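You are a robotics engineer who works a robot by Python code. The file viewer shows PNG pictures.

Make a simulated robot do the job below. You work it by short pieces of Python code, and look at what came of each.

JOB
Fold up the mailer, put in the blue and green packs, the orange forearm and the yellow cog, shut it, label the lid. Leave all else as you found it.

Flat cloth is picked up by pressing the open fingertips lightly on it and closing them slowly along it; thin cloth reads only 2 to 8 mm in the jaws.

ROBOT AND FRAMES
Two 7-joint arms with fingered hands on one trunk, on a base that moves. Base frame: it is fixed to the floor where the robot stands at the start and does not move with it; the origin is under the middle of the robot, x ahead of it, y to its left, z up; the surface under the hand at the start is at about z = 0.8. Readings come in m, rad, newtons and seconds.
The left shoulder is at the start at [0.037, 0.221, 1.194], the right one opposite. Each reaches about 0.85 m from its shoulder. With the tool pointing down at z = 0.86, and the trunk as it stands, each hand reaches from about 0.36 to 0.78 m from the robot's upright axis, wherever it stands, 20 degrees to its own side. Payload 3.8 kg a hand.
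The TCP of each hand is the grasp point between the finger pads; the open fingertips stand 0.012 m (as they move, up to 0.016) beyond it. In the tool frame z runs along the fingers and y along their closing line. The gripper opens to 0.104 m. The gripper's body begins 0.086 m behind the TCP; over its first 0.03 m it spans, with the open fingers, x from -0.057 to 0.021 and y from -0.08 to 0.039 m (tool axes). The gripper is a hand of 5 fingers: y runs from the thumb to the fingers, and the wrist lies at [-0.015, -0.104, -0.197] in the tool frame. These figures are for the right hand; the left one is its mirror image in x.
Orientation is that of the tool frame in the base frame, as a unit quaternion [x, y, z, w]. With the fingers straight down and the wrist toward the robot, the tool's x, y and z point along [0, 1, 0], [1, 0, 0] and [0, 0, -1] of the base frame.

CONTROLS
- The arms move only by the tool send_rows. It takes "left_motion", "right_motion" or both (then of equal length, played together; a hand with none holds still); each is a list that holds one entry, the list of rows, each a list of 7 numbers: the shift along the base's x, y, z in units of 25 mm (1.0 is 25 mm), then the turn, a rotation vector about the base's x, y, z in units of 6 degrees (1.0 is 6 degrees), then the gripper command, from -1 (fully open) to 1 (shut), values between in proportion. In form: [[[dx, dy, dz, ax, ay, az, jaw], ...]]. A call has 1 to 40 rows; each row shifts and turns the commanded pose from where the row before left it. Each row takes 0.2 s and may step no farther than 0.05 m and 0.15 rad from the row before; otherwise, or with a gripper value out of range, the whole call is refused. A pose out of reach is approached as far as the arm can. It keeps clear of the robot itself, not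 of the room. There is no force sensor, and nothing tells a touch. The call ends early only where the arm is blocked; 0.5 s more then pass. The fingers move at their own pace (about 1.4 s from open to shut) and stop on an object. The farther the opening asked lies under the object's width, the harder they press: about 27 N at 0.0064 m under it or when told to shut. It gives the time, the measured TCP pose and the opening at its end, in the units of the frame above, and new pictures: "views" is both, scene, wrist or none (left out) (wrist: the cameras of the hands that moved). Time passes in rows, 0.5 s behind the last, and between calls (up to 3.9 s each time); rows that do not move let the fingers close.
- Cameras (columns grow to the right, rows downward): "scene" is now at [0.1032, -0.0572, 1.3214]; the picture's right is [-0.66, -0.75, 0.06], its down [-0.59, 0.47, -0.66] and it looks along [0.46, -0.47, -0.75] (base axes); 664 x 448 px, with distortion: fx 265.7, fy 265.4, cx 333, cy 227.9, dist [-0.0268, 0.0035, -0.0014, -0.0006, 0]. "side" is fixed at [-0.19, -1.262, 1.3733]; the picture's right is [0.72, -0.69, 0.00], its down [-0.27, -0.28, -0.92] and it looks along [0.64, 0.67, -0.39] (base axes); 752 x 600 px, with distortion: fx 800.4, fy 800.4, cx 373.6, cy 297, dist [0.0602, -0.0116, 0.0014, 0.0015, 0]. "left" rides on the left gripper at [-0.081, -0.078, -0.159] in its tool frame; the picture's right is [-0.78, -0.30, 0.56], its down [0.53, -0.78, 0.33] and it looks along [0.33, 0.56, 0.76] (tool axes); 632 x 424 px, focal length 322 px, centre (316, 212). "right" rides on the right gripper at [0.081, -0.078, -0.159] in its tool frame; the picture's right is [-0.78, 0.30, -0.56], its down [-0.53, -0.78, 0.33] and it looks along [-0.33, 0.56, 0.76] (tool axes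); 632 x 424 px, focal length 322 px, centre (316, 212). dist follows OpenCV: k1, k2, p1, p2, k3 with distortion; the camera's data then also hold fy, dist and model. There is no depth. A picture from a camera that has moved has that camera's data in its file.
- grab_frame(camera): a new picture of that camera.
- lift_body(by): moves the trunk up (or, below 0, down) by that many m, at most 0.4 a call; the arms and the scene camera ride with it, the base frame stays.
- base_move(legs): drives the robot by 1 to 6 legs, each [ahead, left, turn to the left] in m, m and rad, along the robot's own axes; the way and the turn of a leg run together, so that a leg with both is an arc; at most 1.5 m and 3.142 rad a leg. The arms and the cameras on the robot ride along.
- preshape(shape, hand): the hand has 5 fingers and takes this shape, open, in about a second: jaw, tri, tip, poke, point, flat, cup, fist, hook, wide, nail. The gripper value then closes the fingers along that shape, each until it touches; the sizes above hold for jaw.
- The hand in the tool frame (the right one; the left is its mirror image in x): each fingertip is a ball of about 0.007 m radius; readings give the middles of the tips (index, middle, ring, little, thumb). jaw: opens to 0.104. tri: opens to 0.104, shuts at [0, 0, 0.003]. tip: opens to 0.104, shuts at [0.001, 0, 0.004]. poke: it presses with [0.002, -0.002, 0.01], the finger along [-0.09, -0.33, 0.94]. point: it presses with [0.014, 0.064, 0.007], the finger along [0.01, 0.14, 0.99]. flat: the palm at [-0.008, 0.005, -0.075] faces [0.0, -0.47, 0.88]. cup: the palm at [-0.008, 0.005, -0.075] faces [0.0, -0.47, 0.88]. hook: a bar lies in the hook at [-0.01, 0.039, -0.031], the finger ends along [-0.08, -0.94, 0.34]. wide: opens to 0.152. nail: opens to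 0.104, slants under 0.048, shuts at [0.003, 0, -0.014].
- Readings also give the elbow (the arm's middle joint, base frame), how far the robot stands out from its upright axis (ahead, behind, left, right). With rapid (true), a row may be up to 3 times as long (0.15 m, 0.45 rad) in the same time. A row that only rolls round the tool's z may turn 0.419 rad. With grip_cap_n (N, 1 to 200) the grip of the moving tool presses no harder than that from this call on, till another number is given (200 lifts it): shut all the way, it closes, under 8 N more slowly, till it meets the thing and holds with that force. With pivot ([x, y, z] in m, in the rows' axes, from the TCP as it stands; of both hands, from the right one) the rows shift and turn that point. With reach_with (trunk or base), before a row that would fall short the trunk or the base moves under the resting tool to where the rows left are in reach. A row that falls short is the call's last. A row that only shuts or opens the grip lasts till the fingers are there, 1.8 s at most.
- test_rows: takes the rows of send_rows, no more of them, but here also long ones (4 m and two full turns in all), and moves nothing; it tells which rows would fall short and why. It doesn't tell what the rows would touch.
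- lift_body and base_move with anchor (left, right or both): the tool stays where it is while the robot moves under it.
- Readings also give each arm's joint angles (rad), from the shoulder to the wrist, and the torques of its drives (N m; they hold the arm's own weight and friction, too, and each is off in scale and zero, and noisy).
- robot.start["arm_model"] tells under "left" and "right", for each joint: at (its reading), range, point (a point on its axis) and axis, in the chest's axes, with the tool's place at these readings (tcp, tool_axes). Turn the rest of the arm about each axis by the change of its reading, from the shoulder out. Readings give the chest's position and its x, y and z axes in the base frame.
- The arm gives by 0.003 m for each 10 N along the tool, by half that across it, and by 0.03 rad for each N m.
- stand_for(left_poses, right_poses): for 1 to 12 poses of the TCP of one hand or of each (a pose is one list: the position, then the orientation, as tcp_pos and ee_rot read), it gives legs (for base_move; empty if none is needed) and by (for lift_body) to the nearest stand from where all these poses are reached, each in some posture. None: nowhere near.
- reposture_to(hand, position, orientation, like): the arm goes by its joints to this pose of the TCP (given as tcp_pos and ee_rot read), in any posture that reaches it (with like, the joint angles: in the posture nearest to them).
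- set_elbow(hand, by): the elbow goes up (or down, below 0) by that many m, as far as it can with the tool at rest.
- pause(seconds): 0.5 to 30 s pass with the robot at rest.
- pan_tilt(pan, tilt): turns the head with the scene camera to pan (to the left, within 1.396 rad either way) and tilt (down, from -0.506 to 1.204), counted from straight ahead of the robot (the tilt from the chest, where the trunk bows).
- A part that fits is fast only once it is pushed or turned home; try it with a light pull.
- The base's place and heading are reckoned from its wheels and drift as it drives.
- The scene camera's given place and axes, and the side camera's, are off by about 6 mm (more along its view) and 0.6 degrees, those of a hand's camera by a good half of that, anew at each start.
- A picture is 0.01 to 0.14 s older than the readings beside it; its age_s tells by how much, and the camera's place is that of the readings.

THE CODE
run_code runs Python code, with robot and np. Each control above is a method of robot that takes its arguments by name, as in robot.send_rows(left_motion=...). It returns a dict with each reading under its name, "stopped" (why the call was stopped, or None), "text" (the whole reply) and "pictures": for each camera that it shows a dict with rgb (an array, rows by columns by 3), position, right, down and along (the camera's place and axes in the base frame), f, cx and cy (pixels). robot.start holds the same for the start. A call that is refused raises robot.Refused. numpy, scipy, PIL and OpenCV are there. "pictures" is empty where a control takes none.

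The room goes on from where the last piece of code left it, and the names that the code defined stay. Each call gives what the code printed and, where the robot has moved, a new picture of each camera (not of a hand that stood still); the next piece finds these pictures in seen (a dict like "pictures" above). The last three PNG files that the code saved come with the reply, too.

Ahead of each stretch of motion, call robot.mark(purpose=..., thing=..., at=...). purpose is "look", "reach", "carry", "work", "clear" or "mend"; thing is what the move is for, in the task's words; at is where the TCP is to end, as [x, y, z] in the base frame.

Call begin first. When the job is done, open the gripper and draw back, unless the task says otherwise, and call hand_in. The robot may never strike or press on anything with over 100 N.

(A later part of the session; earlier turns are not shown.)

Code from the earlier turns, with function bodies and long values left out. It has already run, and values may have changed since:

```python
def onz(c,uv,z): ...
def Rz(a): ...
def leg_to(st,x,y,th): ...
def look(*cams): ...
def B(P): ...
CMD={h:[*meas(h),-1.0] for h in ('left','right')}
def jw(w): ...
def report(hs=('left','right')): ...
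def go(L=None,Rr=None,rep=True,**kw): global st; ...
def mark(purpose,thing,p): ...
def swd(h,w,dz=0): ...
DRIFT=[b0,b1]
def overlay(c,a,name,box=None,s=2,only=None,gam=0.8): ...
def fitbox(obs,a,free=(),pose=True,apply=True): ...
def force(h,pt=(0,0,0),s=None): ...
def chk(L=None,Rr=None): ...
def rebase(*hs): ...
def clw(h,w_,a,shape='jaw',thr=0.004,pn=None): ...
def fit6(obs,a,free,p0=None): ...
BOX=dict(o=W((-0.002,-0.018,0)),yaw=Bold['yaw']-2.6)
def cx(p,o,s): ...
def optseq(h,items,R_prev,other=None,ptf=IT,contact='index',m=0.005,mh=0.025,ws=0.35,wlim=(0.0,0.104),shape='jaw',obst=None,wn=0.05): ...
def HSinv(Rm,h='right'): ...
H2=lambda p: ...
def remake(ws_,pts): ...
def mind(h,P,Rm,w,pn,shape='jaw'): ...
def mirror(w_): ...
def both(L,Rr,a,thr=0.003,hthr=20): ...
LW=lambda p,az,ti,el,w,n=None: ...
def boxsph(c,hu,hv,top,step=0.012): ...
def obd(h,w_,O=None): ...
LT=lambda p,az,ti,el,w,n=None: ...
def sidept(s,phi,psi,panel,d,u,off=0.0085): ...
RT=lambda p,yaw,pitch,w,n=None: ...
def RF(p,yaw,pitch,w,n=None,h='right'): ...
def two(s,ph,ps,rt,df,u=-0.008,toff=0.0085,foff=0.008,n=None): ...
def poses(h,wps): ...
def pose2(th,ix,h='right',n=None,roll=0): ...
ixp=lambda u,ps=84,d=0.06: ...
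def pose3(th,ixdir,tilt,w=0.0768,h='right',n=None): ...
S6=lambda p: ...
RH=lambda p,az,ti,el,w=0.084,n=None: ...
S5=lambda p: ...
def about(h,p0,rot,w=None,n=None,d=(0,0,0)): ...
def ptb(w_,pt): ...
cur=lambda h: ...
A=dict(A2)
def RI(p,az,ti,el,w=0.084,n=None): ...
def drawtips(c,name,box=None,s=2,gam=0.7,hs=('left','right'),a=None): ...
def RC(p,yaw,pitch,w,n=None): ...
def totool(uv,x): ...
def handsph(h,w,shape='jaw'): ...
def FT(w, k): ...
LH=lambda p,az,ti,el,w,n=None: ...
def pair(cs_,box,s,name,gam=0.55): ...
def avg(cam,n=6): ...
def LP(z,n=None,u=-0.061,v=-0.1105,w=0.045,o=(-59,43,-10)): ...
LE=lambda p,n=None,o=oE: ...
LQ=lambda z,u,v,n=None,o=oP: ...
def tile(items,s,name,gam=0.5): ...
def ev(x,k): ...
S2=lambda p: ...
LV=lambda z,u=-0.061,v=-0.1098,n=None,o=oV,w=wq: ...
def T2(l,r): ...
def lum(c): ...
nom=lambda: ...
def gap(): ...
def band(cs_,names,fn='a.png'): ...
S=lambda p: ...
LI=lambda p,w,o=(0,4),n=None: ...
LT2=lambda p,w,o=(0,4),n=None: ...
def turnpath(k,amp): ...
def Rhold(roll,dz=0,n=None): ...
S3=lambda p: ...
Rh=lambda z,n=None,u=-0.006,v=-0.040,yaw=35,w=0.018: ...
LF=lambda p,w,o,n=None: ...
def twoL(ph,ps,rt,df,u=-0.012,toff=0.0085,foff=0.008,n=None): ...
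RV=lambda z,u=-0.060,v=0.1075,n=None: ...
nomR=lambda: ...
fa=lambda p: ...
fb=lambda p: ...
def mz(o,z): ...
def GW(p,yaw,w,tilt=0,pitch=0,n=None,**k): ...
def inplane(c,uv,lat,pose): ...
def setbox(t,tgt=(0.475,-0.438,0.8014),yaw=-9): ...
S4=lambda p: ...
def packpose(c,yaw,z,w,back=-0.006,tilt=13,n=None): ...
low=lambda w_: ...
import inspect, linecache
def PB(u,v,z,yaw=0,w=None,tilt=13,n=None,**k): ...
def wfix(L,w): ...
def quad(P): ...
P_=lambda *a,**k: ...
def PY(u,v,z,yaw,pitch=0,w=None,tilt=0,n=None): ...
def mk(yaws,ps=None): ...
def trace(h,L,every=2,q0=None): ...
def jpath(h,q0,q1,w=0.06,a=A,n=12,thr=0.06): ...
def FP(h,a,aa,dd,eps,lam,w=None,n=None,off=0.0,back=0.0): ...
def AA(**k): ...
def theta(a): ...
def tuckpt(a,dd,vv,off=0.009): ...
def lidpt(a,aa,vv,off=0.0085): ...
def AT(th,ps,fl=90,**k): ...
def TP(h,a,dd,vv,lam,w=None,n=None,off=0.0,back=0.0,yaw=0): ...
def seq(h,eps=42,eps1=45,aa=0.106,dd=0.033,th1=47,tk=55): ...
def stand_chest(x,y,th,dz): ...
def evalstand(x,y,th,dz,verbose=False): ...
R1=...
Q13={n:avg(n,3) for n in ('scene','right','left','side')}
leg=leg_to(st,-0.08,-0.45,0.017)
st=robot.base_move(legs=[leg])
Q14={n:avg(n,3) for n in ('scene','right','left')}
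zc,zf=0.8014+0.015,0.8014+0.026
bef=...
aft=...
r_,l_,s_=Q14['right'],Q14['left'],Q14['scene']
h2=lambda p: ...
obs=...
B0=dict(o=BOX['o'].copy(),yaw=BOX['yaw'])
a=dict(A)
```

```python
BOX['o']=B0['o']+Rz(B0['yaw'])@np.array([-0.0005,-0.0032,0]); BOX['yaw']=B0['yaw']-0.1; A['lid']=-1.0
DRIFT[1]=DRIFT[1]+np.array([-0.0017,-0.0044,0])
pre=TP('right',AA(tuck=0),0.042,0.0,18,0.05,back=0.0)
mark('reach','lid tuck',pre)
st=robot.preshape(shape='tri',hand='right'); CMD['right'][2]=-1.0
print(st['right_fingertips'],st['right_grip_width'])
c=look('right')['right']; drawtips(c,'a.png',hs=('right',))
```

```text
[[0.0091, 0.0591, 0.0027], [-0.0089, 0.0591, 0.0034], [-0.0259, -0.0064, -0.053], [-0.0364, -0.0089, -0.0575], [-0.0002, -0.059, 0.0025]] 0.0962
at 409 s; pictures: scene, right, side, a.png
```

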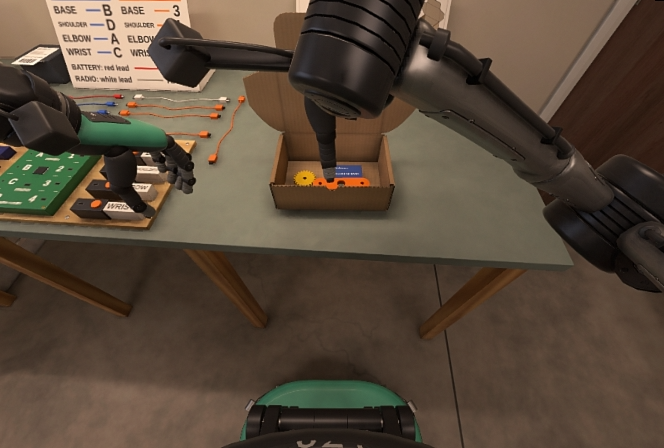

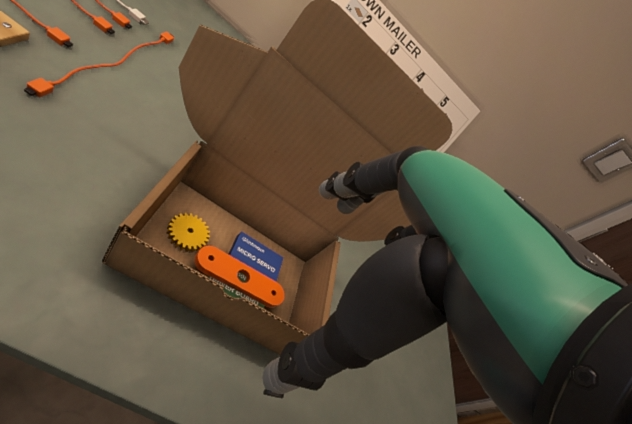

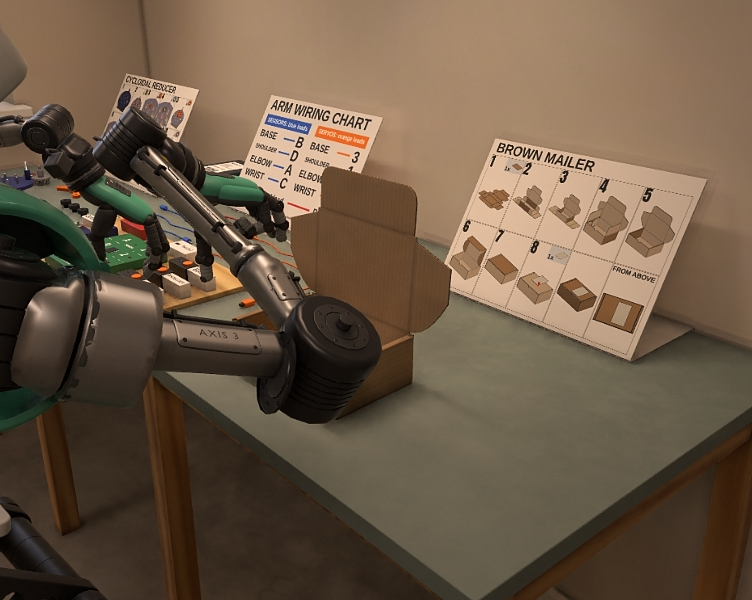

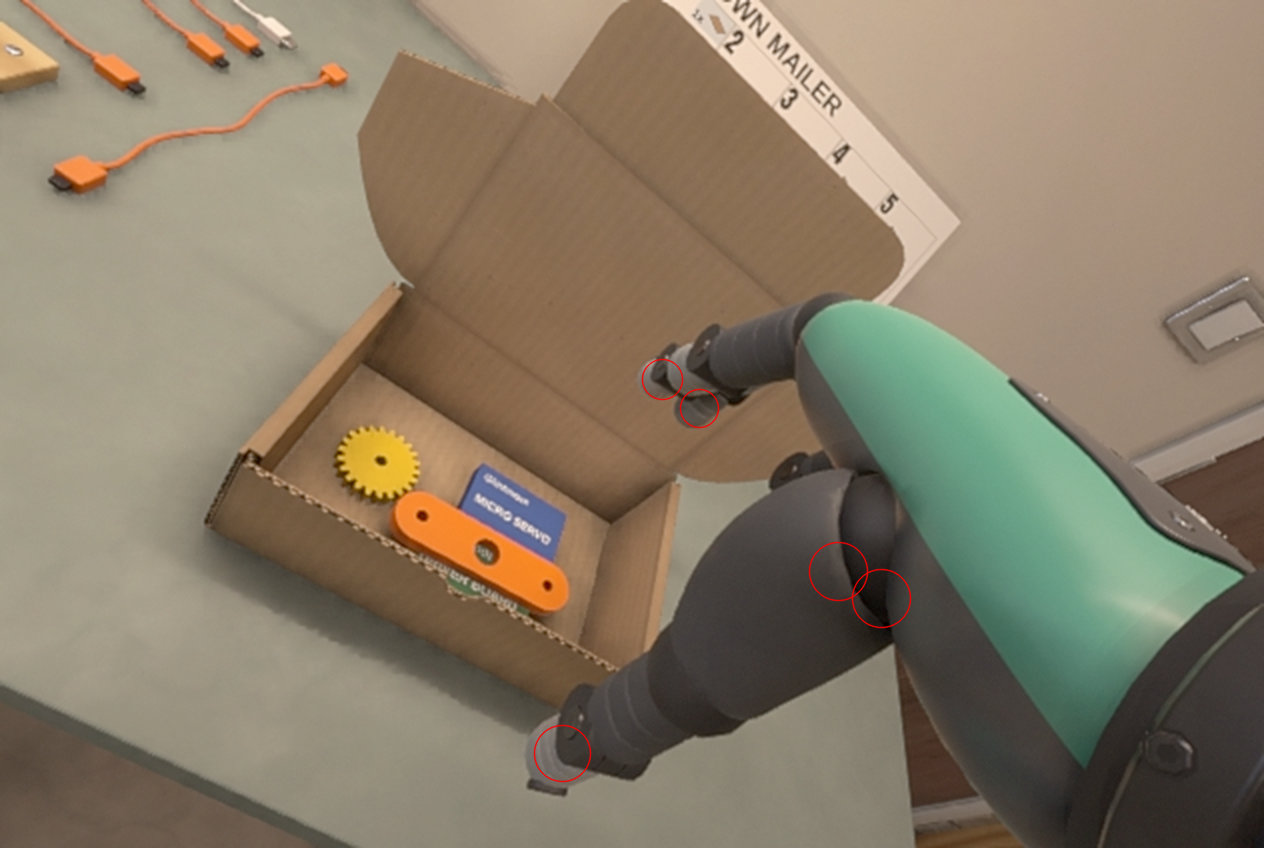

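```python
SHP={'left':'jaw','right':'tri'}
_handsph0=handsph if 'tri' not in inspect.getsource(handsph) else _handsph0
def handsph(h,w,shape='jaw'):
    C,r,nm=_handsph0(h,w,'jaw' if shape=='tri' else shape)
    if SHP[h]!='tri' or shape=='nail': return C,r,nm
    keep=np.array([not(n.startswith('ring') or n.startswith('little')) for n in nm]); C,r,nm=C[keep].copy(),r[keep],nm[keep]
    sg=1 if h=='right' else -1; f=np.array([n.startswith('index') or n.startswith('middle') for n in nm]); C[f,0]+=sg*0.0025
    ex=np.array([(-0.026,-0.006,-0.053),(-0.026,0.003,-0.04),(-0.026,0.016,-0.037),(-0.027,0.03,-0.038),(-0.027,0.031,-0.06),(-0.036,-0.009,-0.0575),(-0.038,0.002,-0.047),(-0.04,0.025,-0.048),(-0.042,0.03,-0.07)])*[sg,1,1]
    return np.vstack([C,ex]),np.r_[r,np.full(len(ex),0.008)],np.r_[nm,['ring']*5+['little']*4]
a0=AA(tuck=0)
pin=TP('right',a0,0.042,0.0,18,0.05,n=2)
Rt=[PY(-0.06,0.0,0.275,0,22,w=0.08,n=2),PY(0.005,0.0,0.308,0,24,w=0.06,n=2),PY(0.06,0.0,0.313,0,20,w=0.05,n=2),TP('right',a0,0.042,0.0,18,0.05,back=0.035,n=2,off=-0.002),pin]
both(None,Rt,a0,thr=0.015); print([swd('right',x) for x in Rt])
tks=[(10,17),(22,14),(36,10),(50,5),(64,-1),(78,-7),(92,-13),(104,-18),(113,-22)]
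Rf=[TP('right',AA(tuck=p),0.042,0.0,l,0.0,n=1) for p,l in tks]
for (p,l),x in zip(tks,Rf): print(p,B(x['P']).round(3),{k[0]+':'+k[1]:v for k,v in clw('right',dict(x,j=jw(0.003)),AA(tuck=p),thr=0.008).items() if 'tip' not in k[1]})
chk(None,Rt+Rf)
```

```text
9  L {} R {'tuck:ring': 7}
[0.366, 0.422, 0.482, 0.52, 0.521]
10 [ 0.087 -0.     0.261] {'tuck:index': 8, 'tuck:ring': 8, 'tuck:middle': 8}
22 [0.078 0.    0.259] {'tuck:thumb': 8}
36 [ 0.069 -0.     0.255] {'tuck:ring': 7, 'tuck:thumb': 8}
50 [ 0.061 -0.     0.249] {'tuck:ring': 7, 'tuck:thumb': 7}
64 [ 0.054 -0.     0.241] {'tuck:ring': 7, 'tuck:thumb': 6}
78 [0.05  0.    0.231] {'tuck:thumb': 5}
92 [0.049 0.    0.221] {'tuck:thumb': 3}
104 [ 0.049 -0.     0.213] {'tuck:thumb': 2}
113 [ 0.051 -0.     0.206] {'tuck:thumb': 1}
23 rows: ok
at 409 s; pictures: scene, side
```

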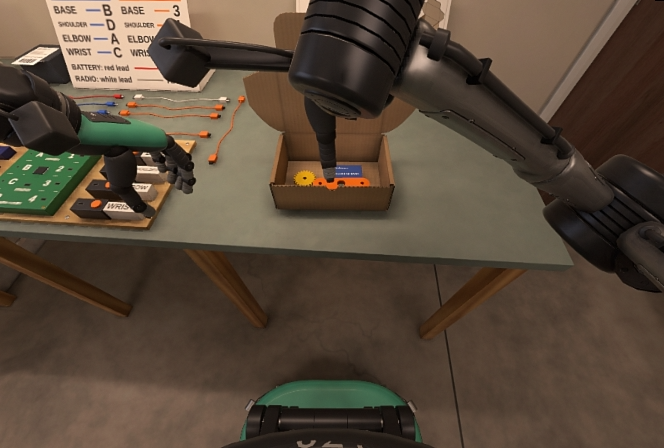

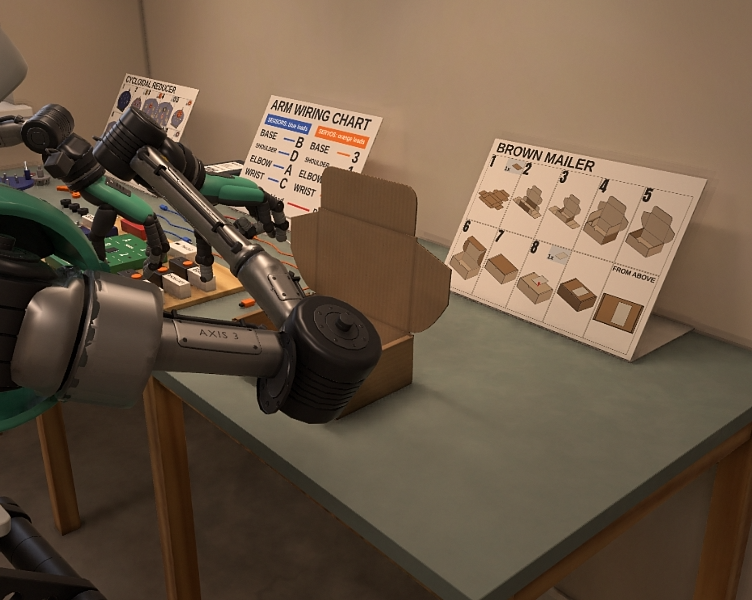

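```python
mark('reach','lid tuck',pin)
go(None,Rt)
c0=look('right')['right']; drawtips(c0,'a.png',hs=('right',),a=a0)
go(None,[dict(pin,j=1.0,n=1)],grip_cap_n=10); print(st['right_fingertips'])
Q15=look('right','side','left'); drawtips(Q15['right'],'b.png',hs=('right',),a=a0); drawtips(Q15['side'],'c.png',box=(200,100,480,440),s=3,hs=('right',),a=a0)
```

```text
right tcp [ 0.0952 -0.0001  0.2617] err mm [ 1.5 -0.1 -2.6] deg 0.3 w 0.0486 
   index [0.1276 0.0084 0.2654] thumb [ 0.0635 -0.0005  0.2514] elbow [-0.23 -0.25  0.28] 
   q [1.522, 0.18, -0.96, 1.346, 0.492, -1.511, 0.838] tau [18.83, -0.9, 4.54, 1.49, -0.89, 0.82, 0.1]
right tcp [0.0949 0.0001 0.2618] err mm [ 1.2  0.1 -2.5] deg 0.3 w 0.0 
   index [0.1016 0.0086 0.2582] thumb [0.0889 0.0004 0.2575] elbow [-0.23 -0.25  0.28] 
   q [1.522, 0.18, -0.96, 1.347, 0.492, -1.511, 0.84] tau [19.59, -0.17, 4.66, 1.41, -0.99, 0.91, 0.06]
[[0.0085, 0.0056, 0.005], [-0.0093, 0.0064, 0.003], [-0.0246, -0.0071, -0.0597], [-0.0364, -0.0077, -0.0664], [0.0003, -0.0069, 0.0028]]
at 414 s; pictures: scene, right, side, a.png, b.png, c.png
```

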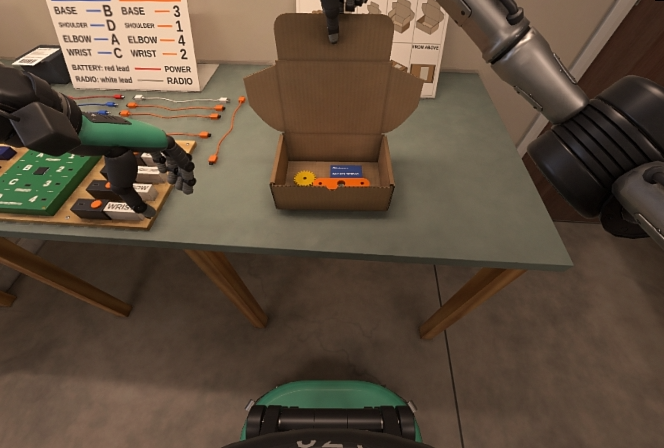

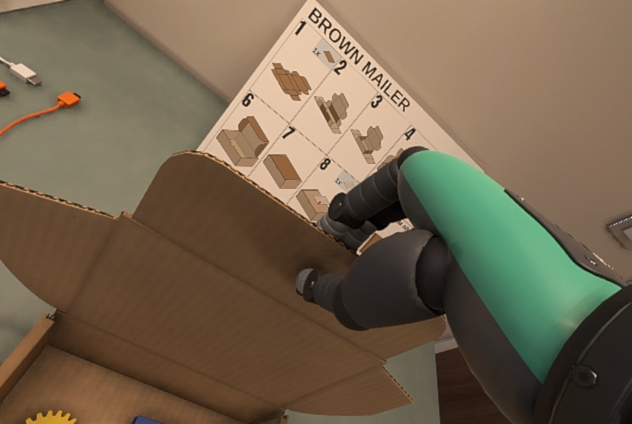

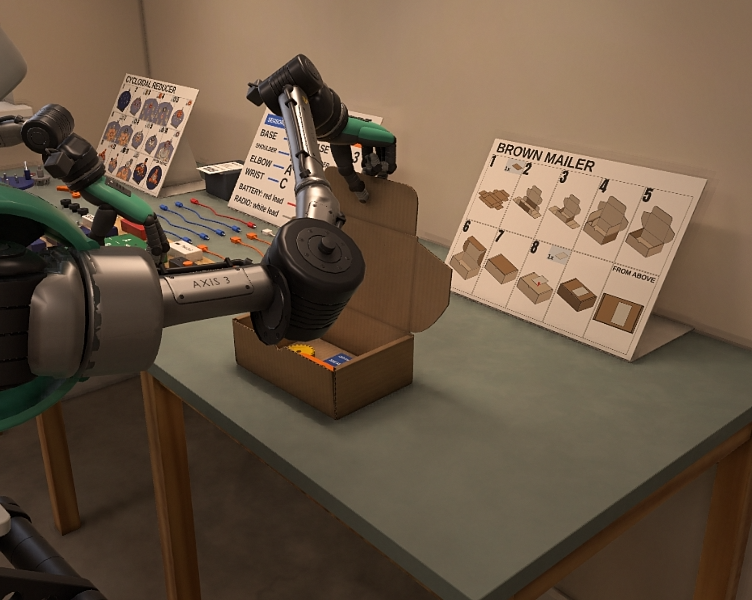

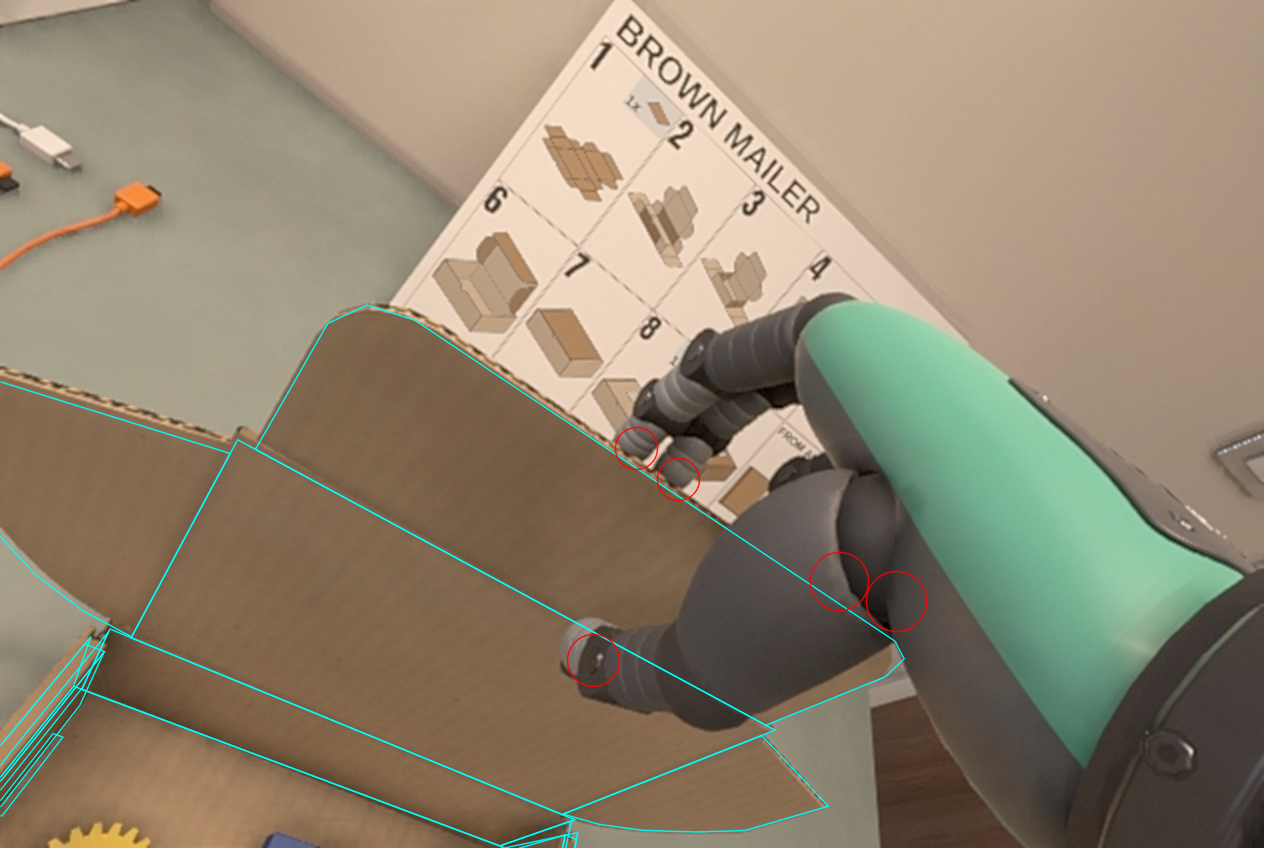

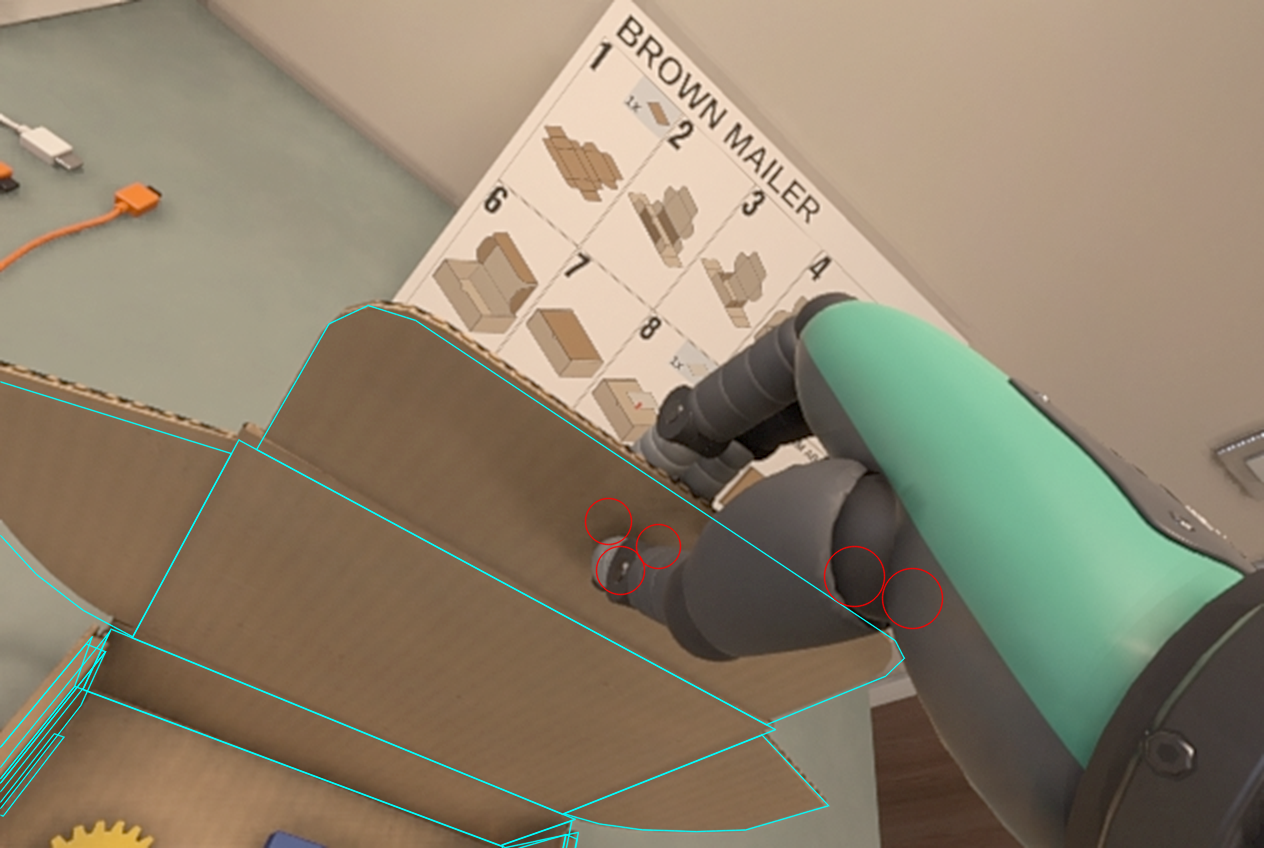

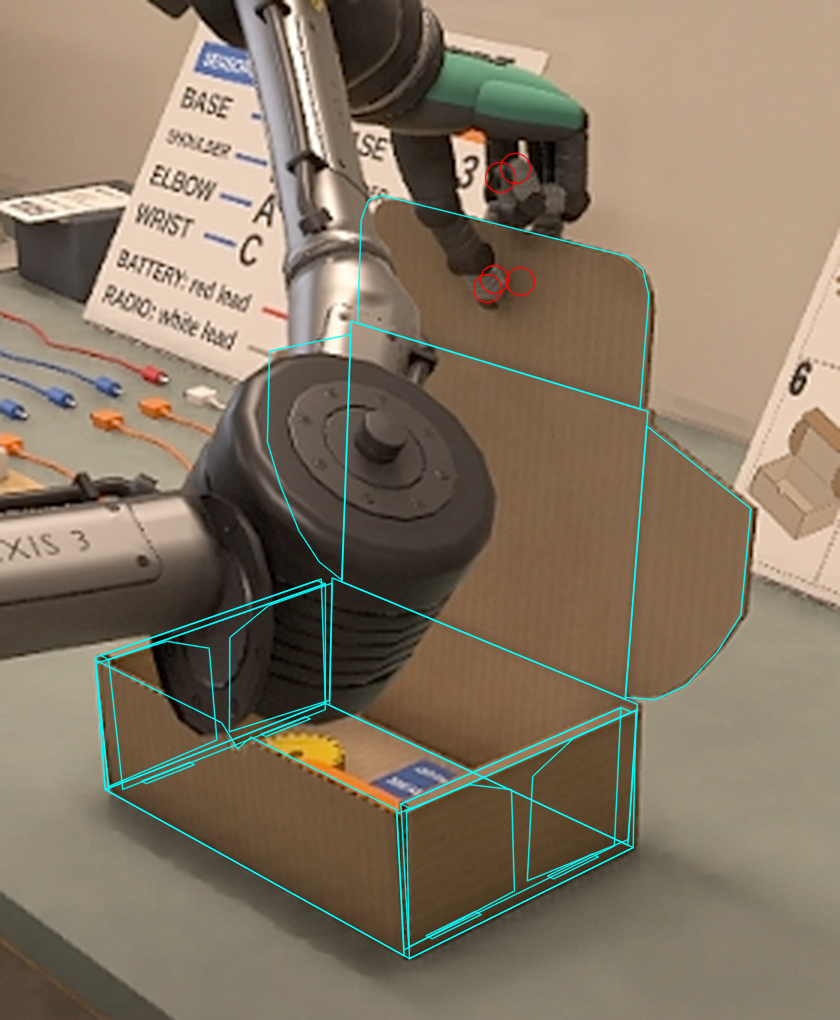

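```python
def offs(x,d): return dict(x,P=x['P']+Rz(BOX['yaw'])@np.array(d))
Rf=[offs(TP('right',AA(tuck=p),0.0395,0.0,l,0.0,n=1),(-0.0003,0,0.002)) for p,l in tks]
mark('work','lid tuck',Rf[-1])
go(None,Rf[:4]); print(st['right_fingertips'],force('right'))
a=AA(tuck=50)
Q16=look('right','side','left','scene'); drawtips(Q16['right'],'b.png',hs=('right',),a=a); drawtips(Q16['side'],'c.png',box=(200,100,480,440),s=3,hs=('right',),a=a)
```

```text
right tcp [ 0.0589 -0.0001  0.2563] err mm [-1.2 -0.1  4.9] deg 0.6 w 0.0 
   index [0.0674 0.0092 0.2581] thumb [ 0.0567 -0.0001  0.2491] elbow [-0.27 -0.31  0.22] 
   q [1.279, 0.422, -1.183, 1.871, -0.234, -1.34, 1.271] tau [10.81, 0.24, 3.0, 0.04, 0.32, 0.23, 0.0]
[[0.0094, 0.0067, 0.0054], [-0.0091, 0.0062, 0.0042], [-0.0258, -0.0046, -0.0648], [-0.0372, -0.0048, -0.0698], [0.0, -0.007, 0.0029]] (array([-1.2, -1.6,  8.6]), array([ 0.37,  0.08, -0.87, -0.06, -0.11,  0.01, -0.03]))
at 416 s; pictures: scene, right, side, b.png, c.png
```

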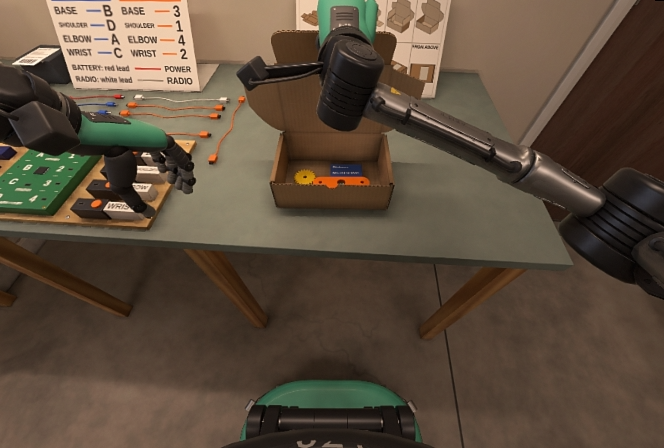

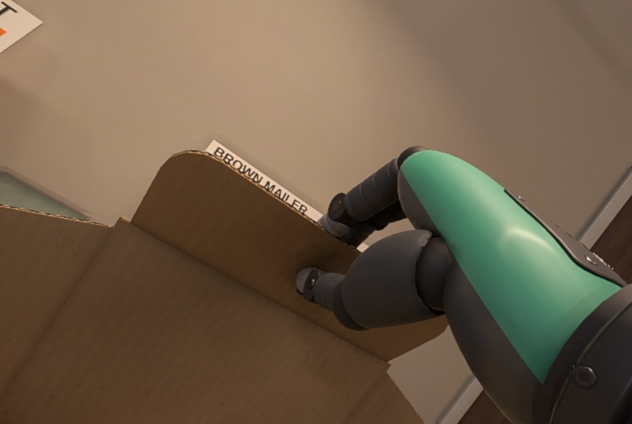

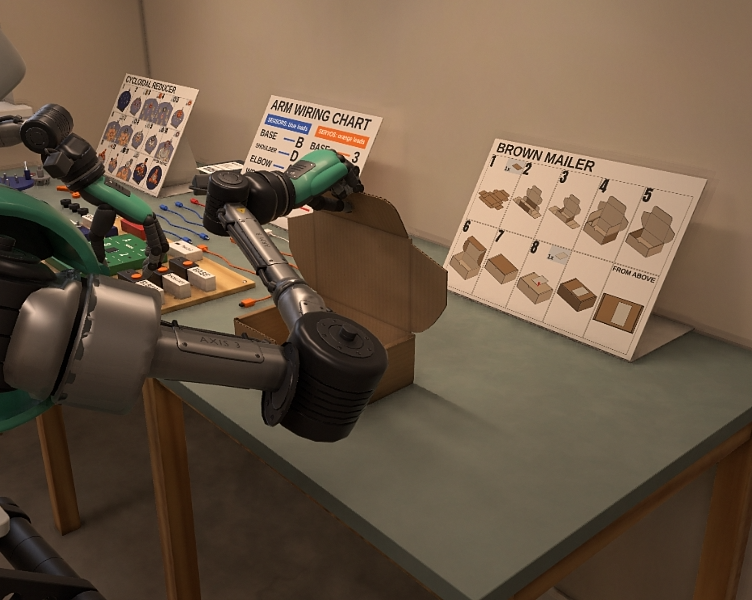

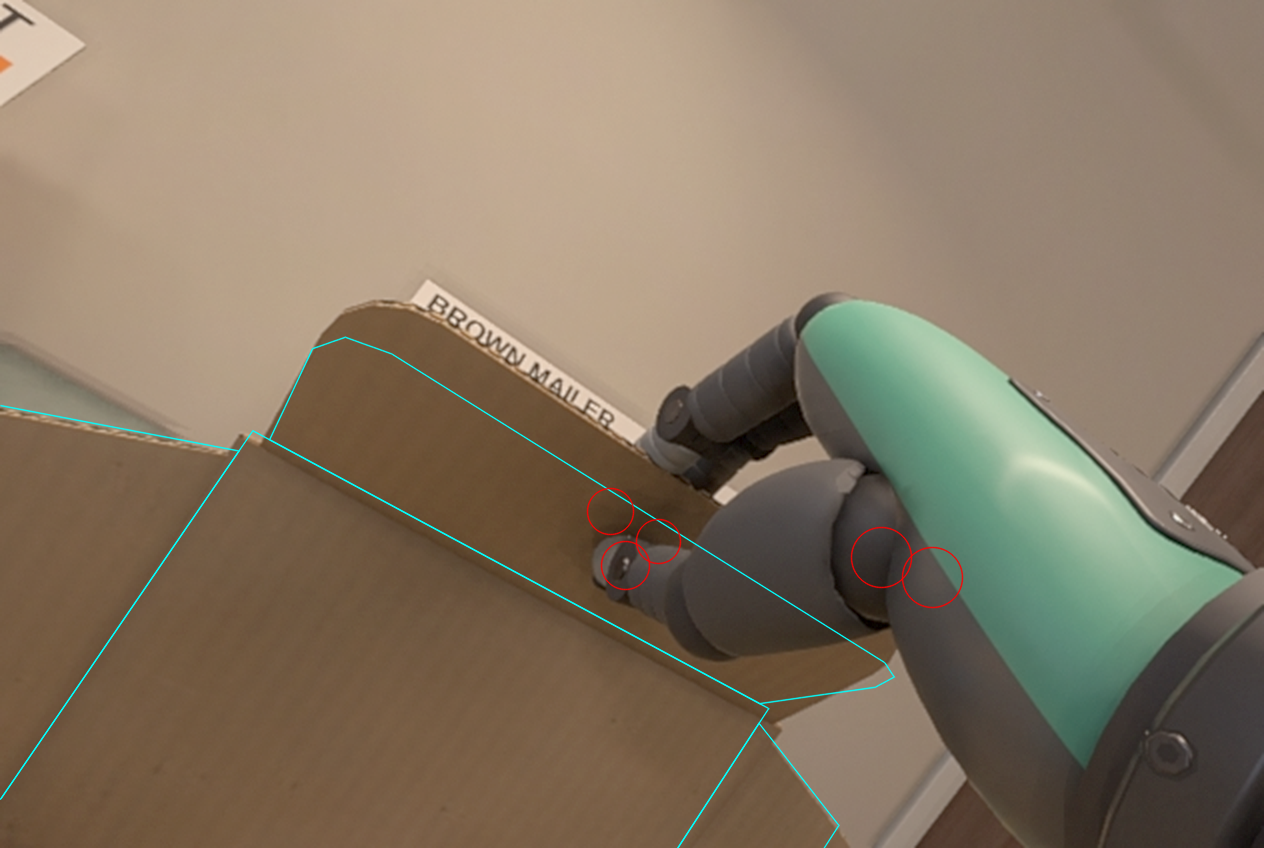

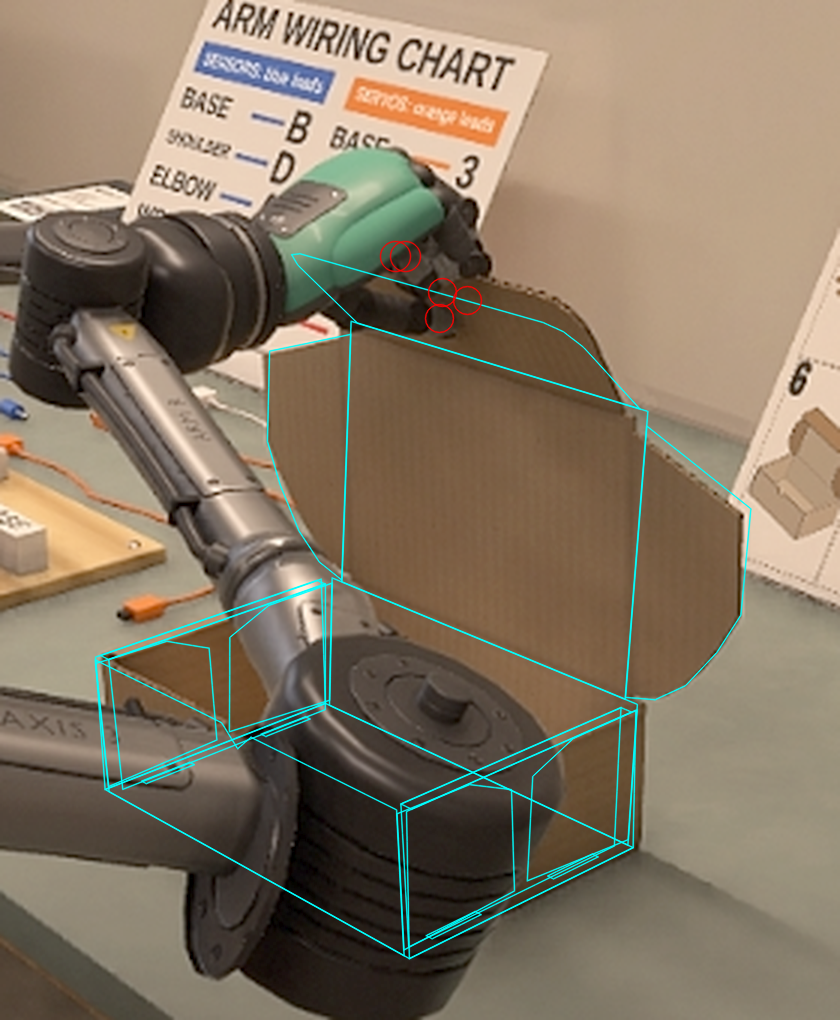

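```python
BOX['o']=BOX['o']+Rz(BOX['yaw'])@np.array([0.002,0,0])
def TQ(th,ps,lam,dd=0.0395): 
    a=AT(th,ps,0); return offs(TP('right',a,dd,0.0,lam,0.0,n=1),(0,0,0.001)),a
S=[TQ(94,42,18),TQ(97,53,18),TQ(99,63,18),TQ(101,73,18)]
for x,a in S+[TQ(102,85,8),TQ(102,98,-3),TQ(102,112,-14)]: print(B(x['P']).round(3),{k[0]+':'+k[1]:v for k,v in clw('right',dict(x,j=jw(0.003)),a,thr=0.03).items() if k[0] not in('tuck','lid')})
Rf=[x for x,a in S]
if chk(None,Rf):
    go(None,Rf); print(st['right_fingertips'],force('right'))
    a=S[-1][1]
    Q17=look('right','side','left','scene'); drawtips(Q17['right'],'b.png',hs=('right',),a=a); drawtips(Q17['side'],'c.png',box=(200,100,480,440),s=3,hs=('right',),a=a)
```

```text
[ 0.065 -0.     0.252] {}
[ 0.068 -0.     0.247] {}
[0.069 0.    0.242] {}
[ 0.071 -0.     0.237] {}
[0.071 0.    0.229] {}
[ 0.069 -0.     0.22 ] {}
[ 0.07  -0.     0.211] {}
4 rows: ok
right tcp [ 0.0679 -0.      0.2394] err mm [-0.6 -0.   1.6] deg 0.4 w 0.0 
   index [0.073  0.0077 0.2441] thumb [0.0696 0.     0.232 ] elbow [-0.28 -0.32  0.18] 
   q [1.166, 0.421, -1.374, 1.686, -1.012, -1.244, 1.742] tau [12.52, -1.57, 3.4, 1.12, -0.21, 0.48, 0.07]
[[0.0077, 0.0055, 0.0042], [-0.0087, 0.0071, 0.0039], [-0.0258, -0.0046, -0.0648], [-0.0372, -0.0048, -0.0698], [0.0, -0.007, 0.0029]] (array([ 0.1, -2.6,  5.8]), array([ 0.92, -0.69, -0.97, -0.69, -0.05, -0.1 , -0.04]))
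at 417 s; pictures: scene, right, side, b.png, c.png
```

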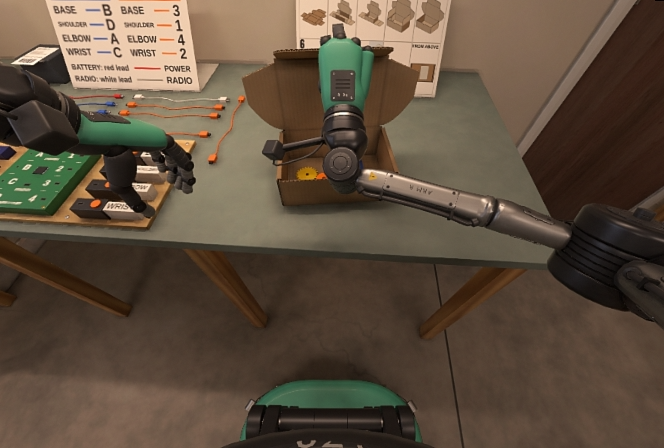

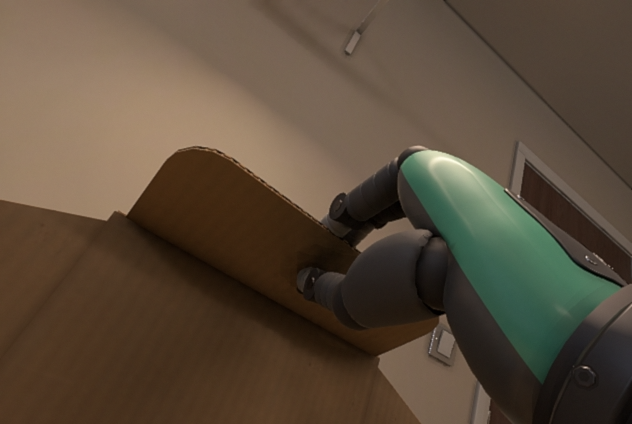

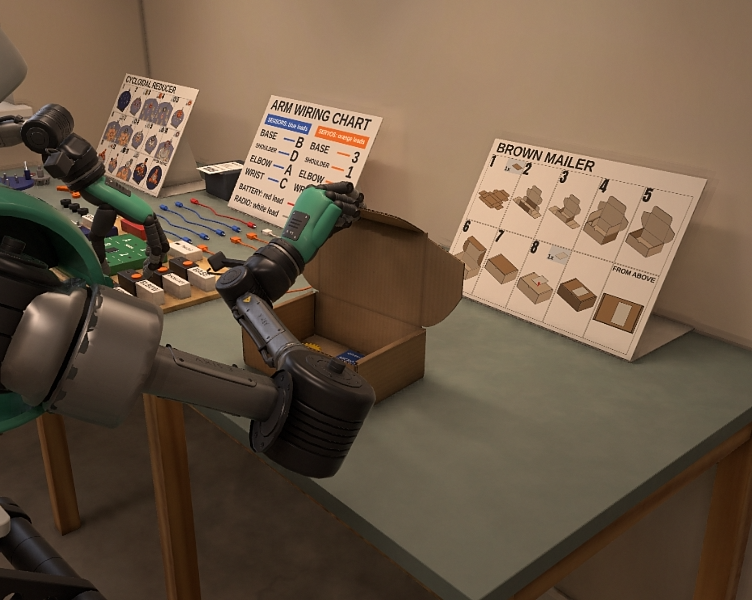

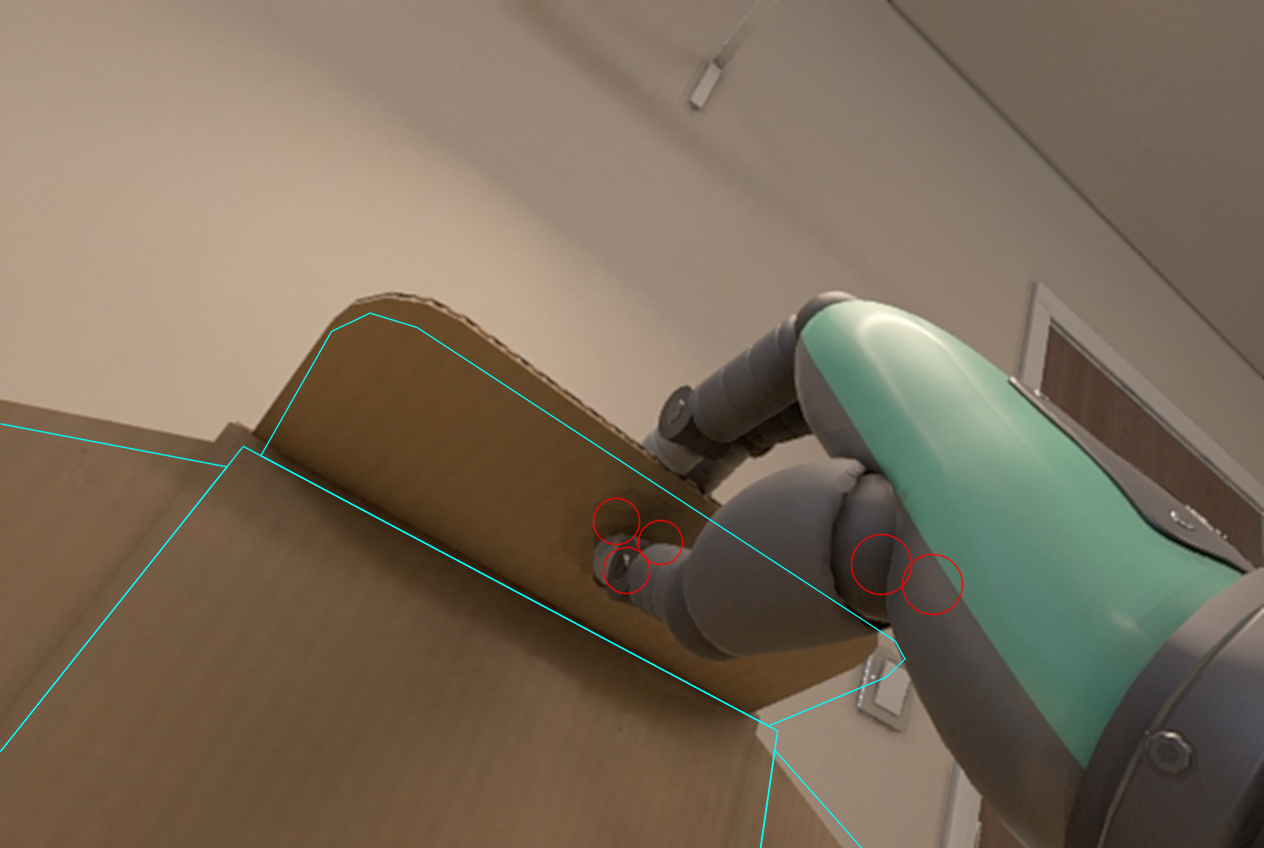

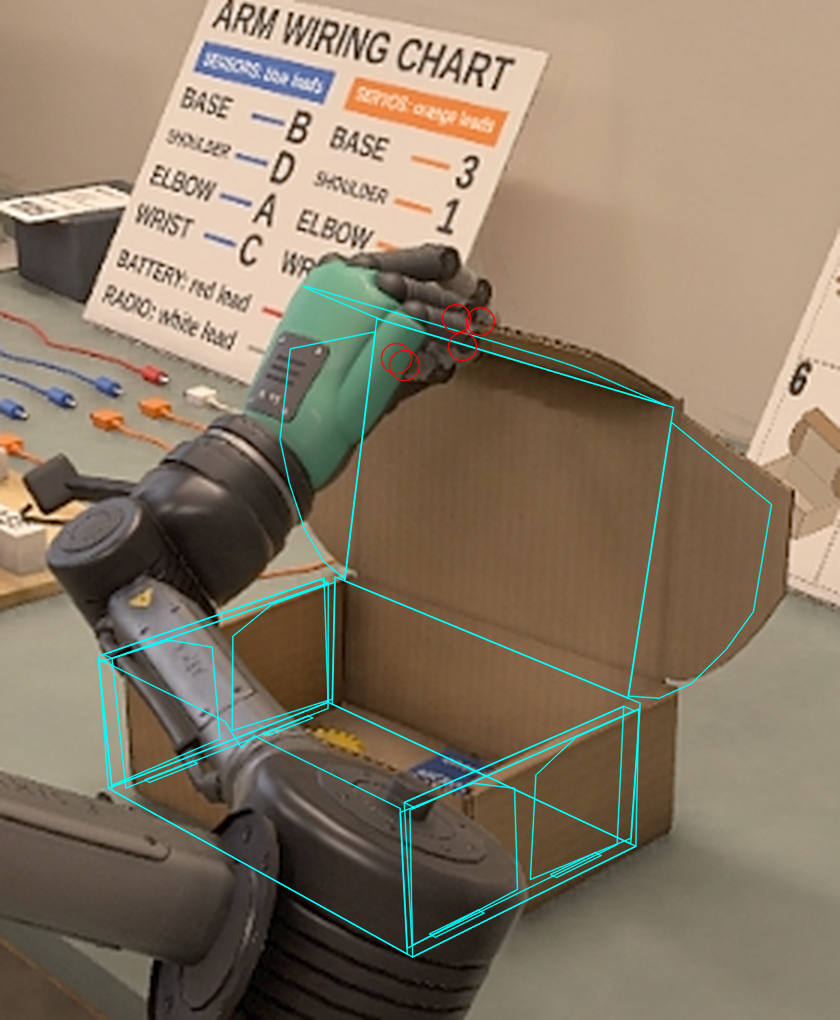

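```python
Q17={n:avg(n,3) for n in ('right','side','left','scene')}
overlay(Q17['scene'],None,'a.png',box=(230,20,440,230),s=5); overlay(Q17['left'],None,'b.png',box=(100,0,500,200),s=3)
```

```text
at 417 s; pictures: a.png, b.png
```

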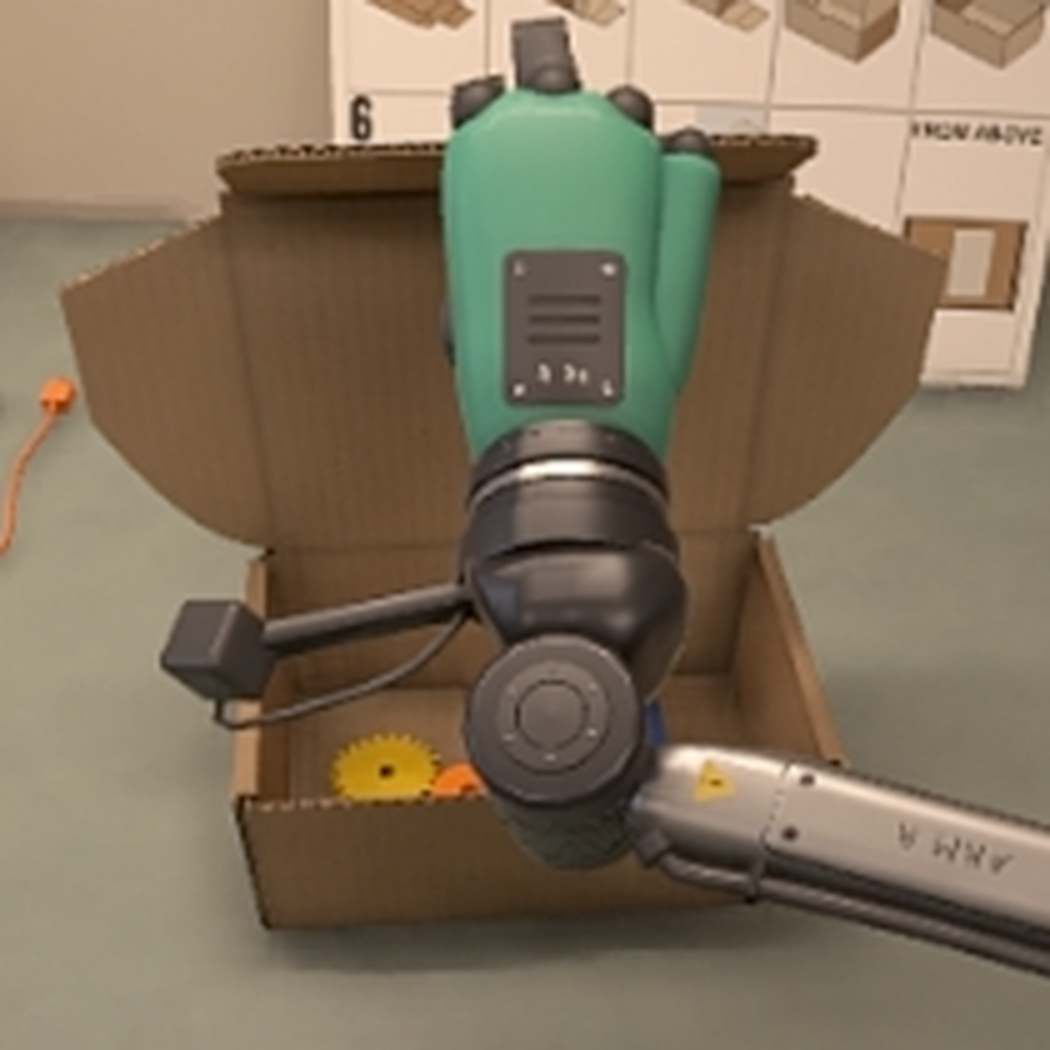

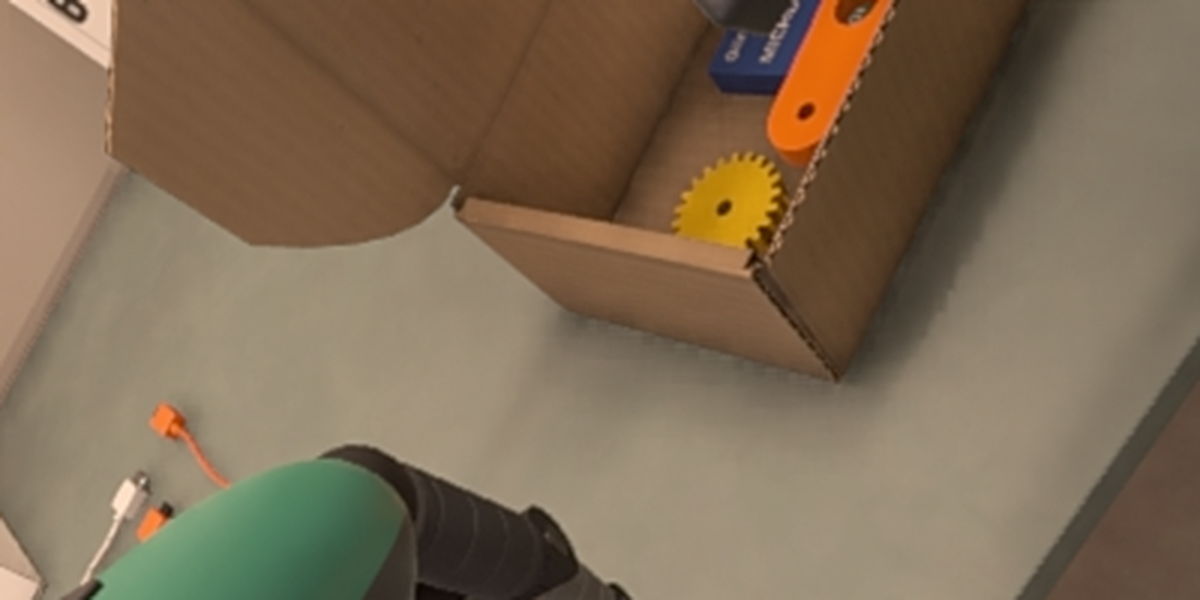

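```python
r_,l_,s_,d_=Q17['right'],Q17['left'],Q17['scene'],Q17['side']
S5=lambda p:cx(p,(230,20),5); L3=lambda p:cx(p,(100,0),3); D3=lambda p:cx(p,(200,100),3)
obs=[(s_,S5((267,927)),'base',-.074,.1165),(s_,S5((238,801)),'F',-.149,.115),(s_,S5((61,290)),'flL',.265,.171),(s_,S5((93,422)),'flL',.212,.171),(s_,S5((950,258)),'flR',.265,-.171),(s_,S5((915,395)),'flR',.212,-.171),
(l_,L3((838,380)),'base',-.074,.1165),(l_,L3((565,308)),'base',.074,.1165),(l_,L3((108,152)),'flL',.265,.171),(l_,L3((250,244)),'flL',.212,.171),
(d_,D3((671,832)),'base',.074,-.1165),(d_,D3((794,490)),'flR',.265,-.171),(d_,D3((787,590)),'flR',.212,-.171),(d_,D3((683,401)),'lid',.293,-.105),
(r_,h2((232,422)),'lid',.293,.105),(r_,h2((756,714)),'tuck',.293,-.1),(r_,h2((255,436)),'tuck',.293,.1),(r_,h2((392,293)),'tuck',.359,.094),(s_,S5((218,160)),'tuck',.352,.099),(s_,S5((817,140)),'tuck',.352,-.099)]
a=AA(tuck=60,flL=0,flR=0); fitbox(obs,a,('lid','tuck'),apply=False)
try: print(fit6(obs,a,('lid','tuck')))
except Exception as e: print(e)
```

```text
shift [ 0.0185 -0.0042] turn 4.65 {'lid': np.float64(0.3), 'tuck': np.float64(64.1)} res [1.2 1.5 3.  1.9 2.  1.9 2.6 1.5 2.9 2.3 2.2 2.1 2.3 1.9 4.3 2.4 1.3 3.4 3.1 1.8]
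t [ 0.0179 -0.0052  0.0013] rot [-0.4  1.1  4.4] {'lid': 1.9, 'tuck': 63.0} res [1.  0.9 2.5 1.5 2.  2.1 1.7 1.4 2.  2.6 1.9 2.6 2.  2.2 4.6 1.7 1.9 2.5 3.3 1.3]
(array([ 0.0179, -0.0052,  0.0013, -0.0064,  0.019 ,  0.0776]), {'F': np.float64(87.98121412167883), 'B': np.float64(86.33479609663348), 'eFR': 90, 'eFL': 90, 'eBR': 90, 'eBL': 90, 'oR': 90, 'iR': 180, 'lid': 1.8855320635495563, 'oL': 90, 'iL': 180, 'tuck': 62.953409468795165, 'flL': 0, 'flR': 0})
at 417 s; pictures: none, as the robot has not moved
```

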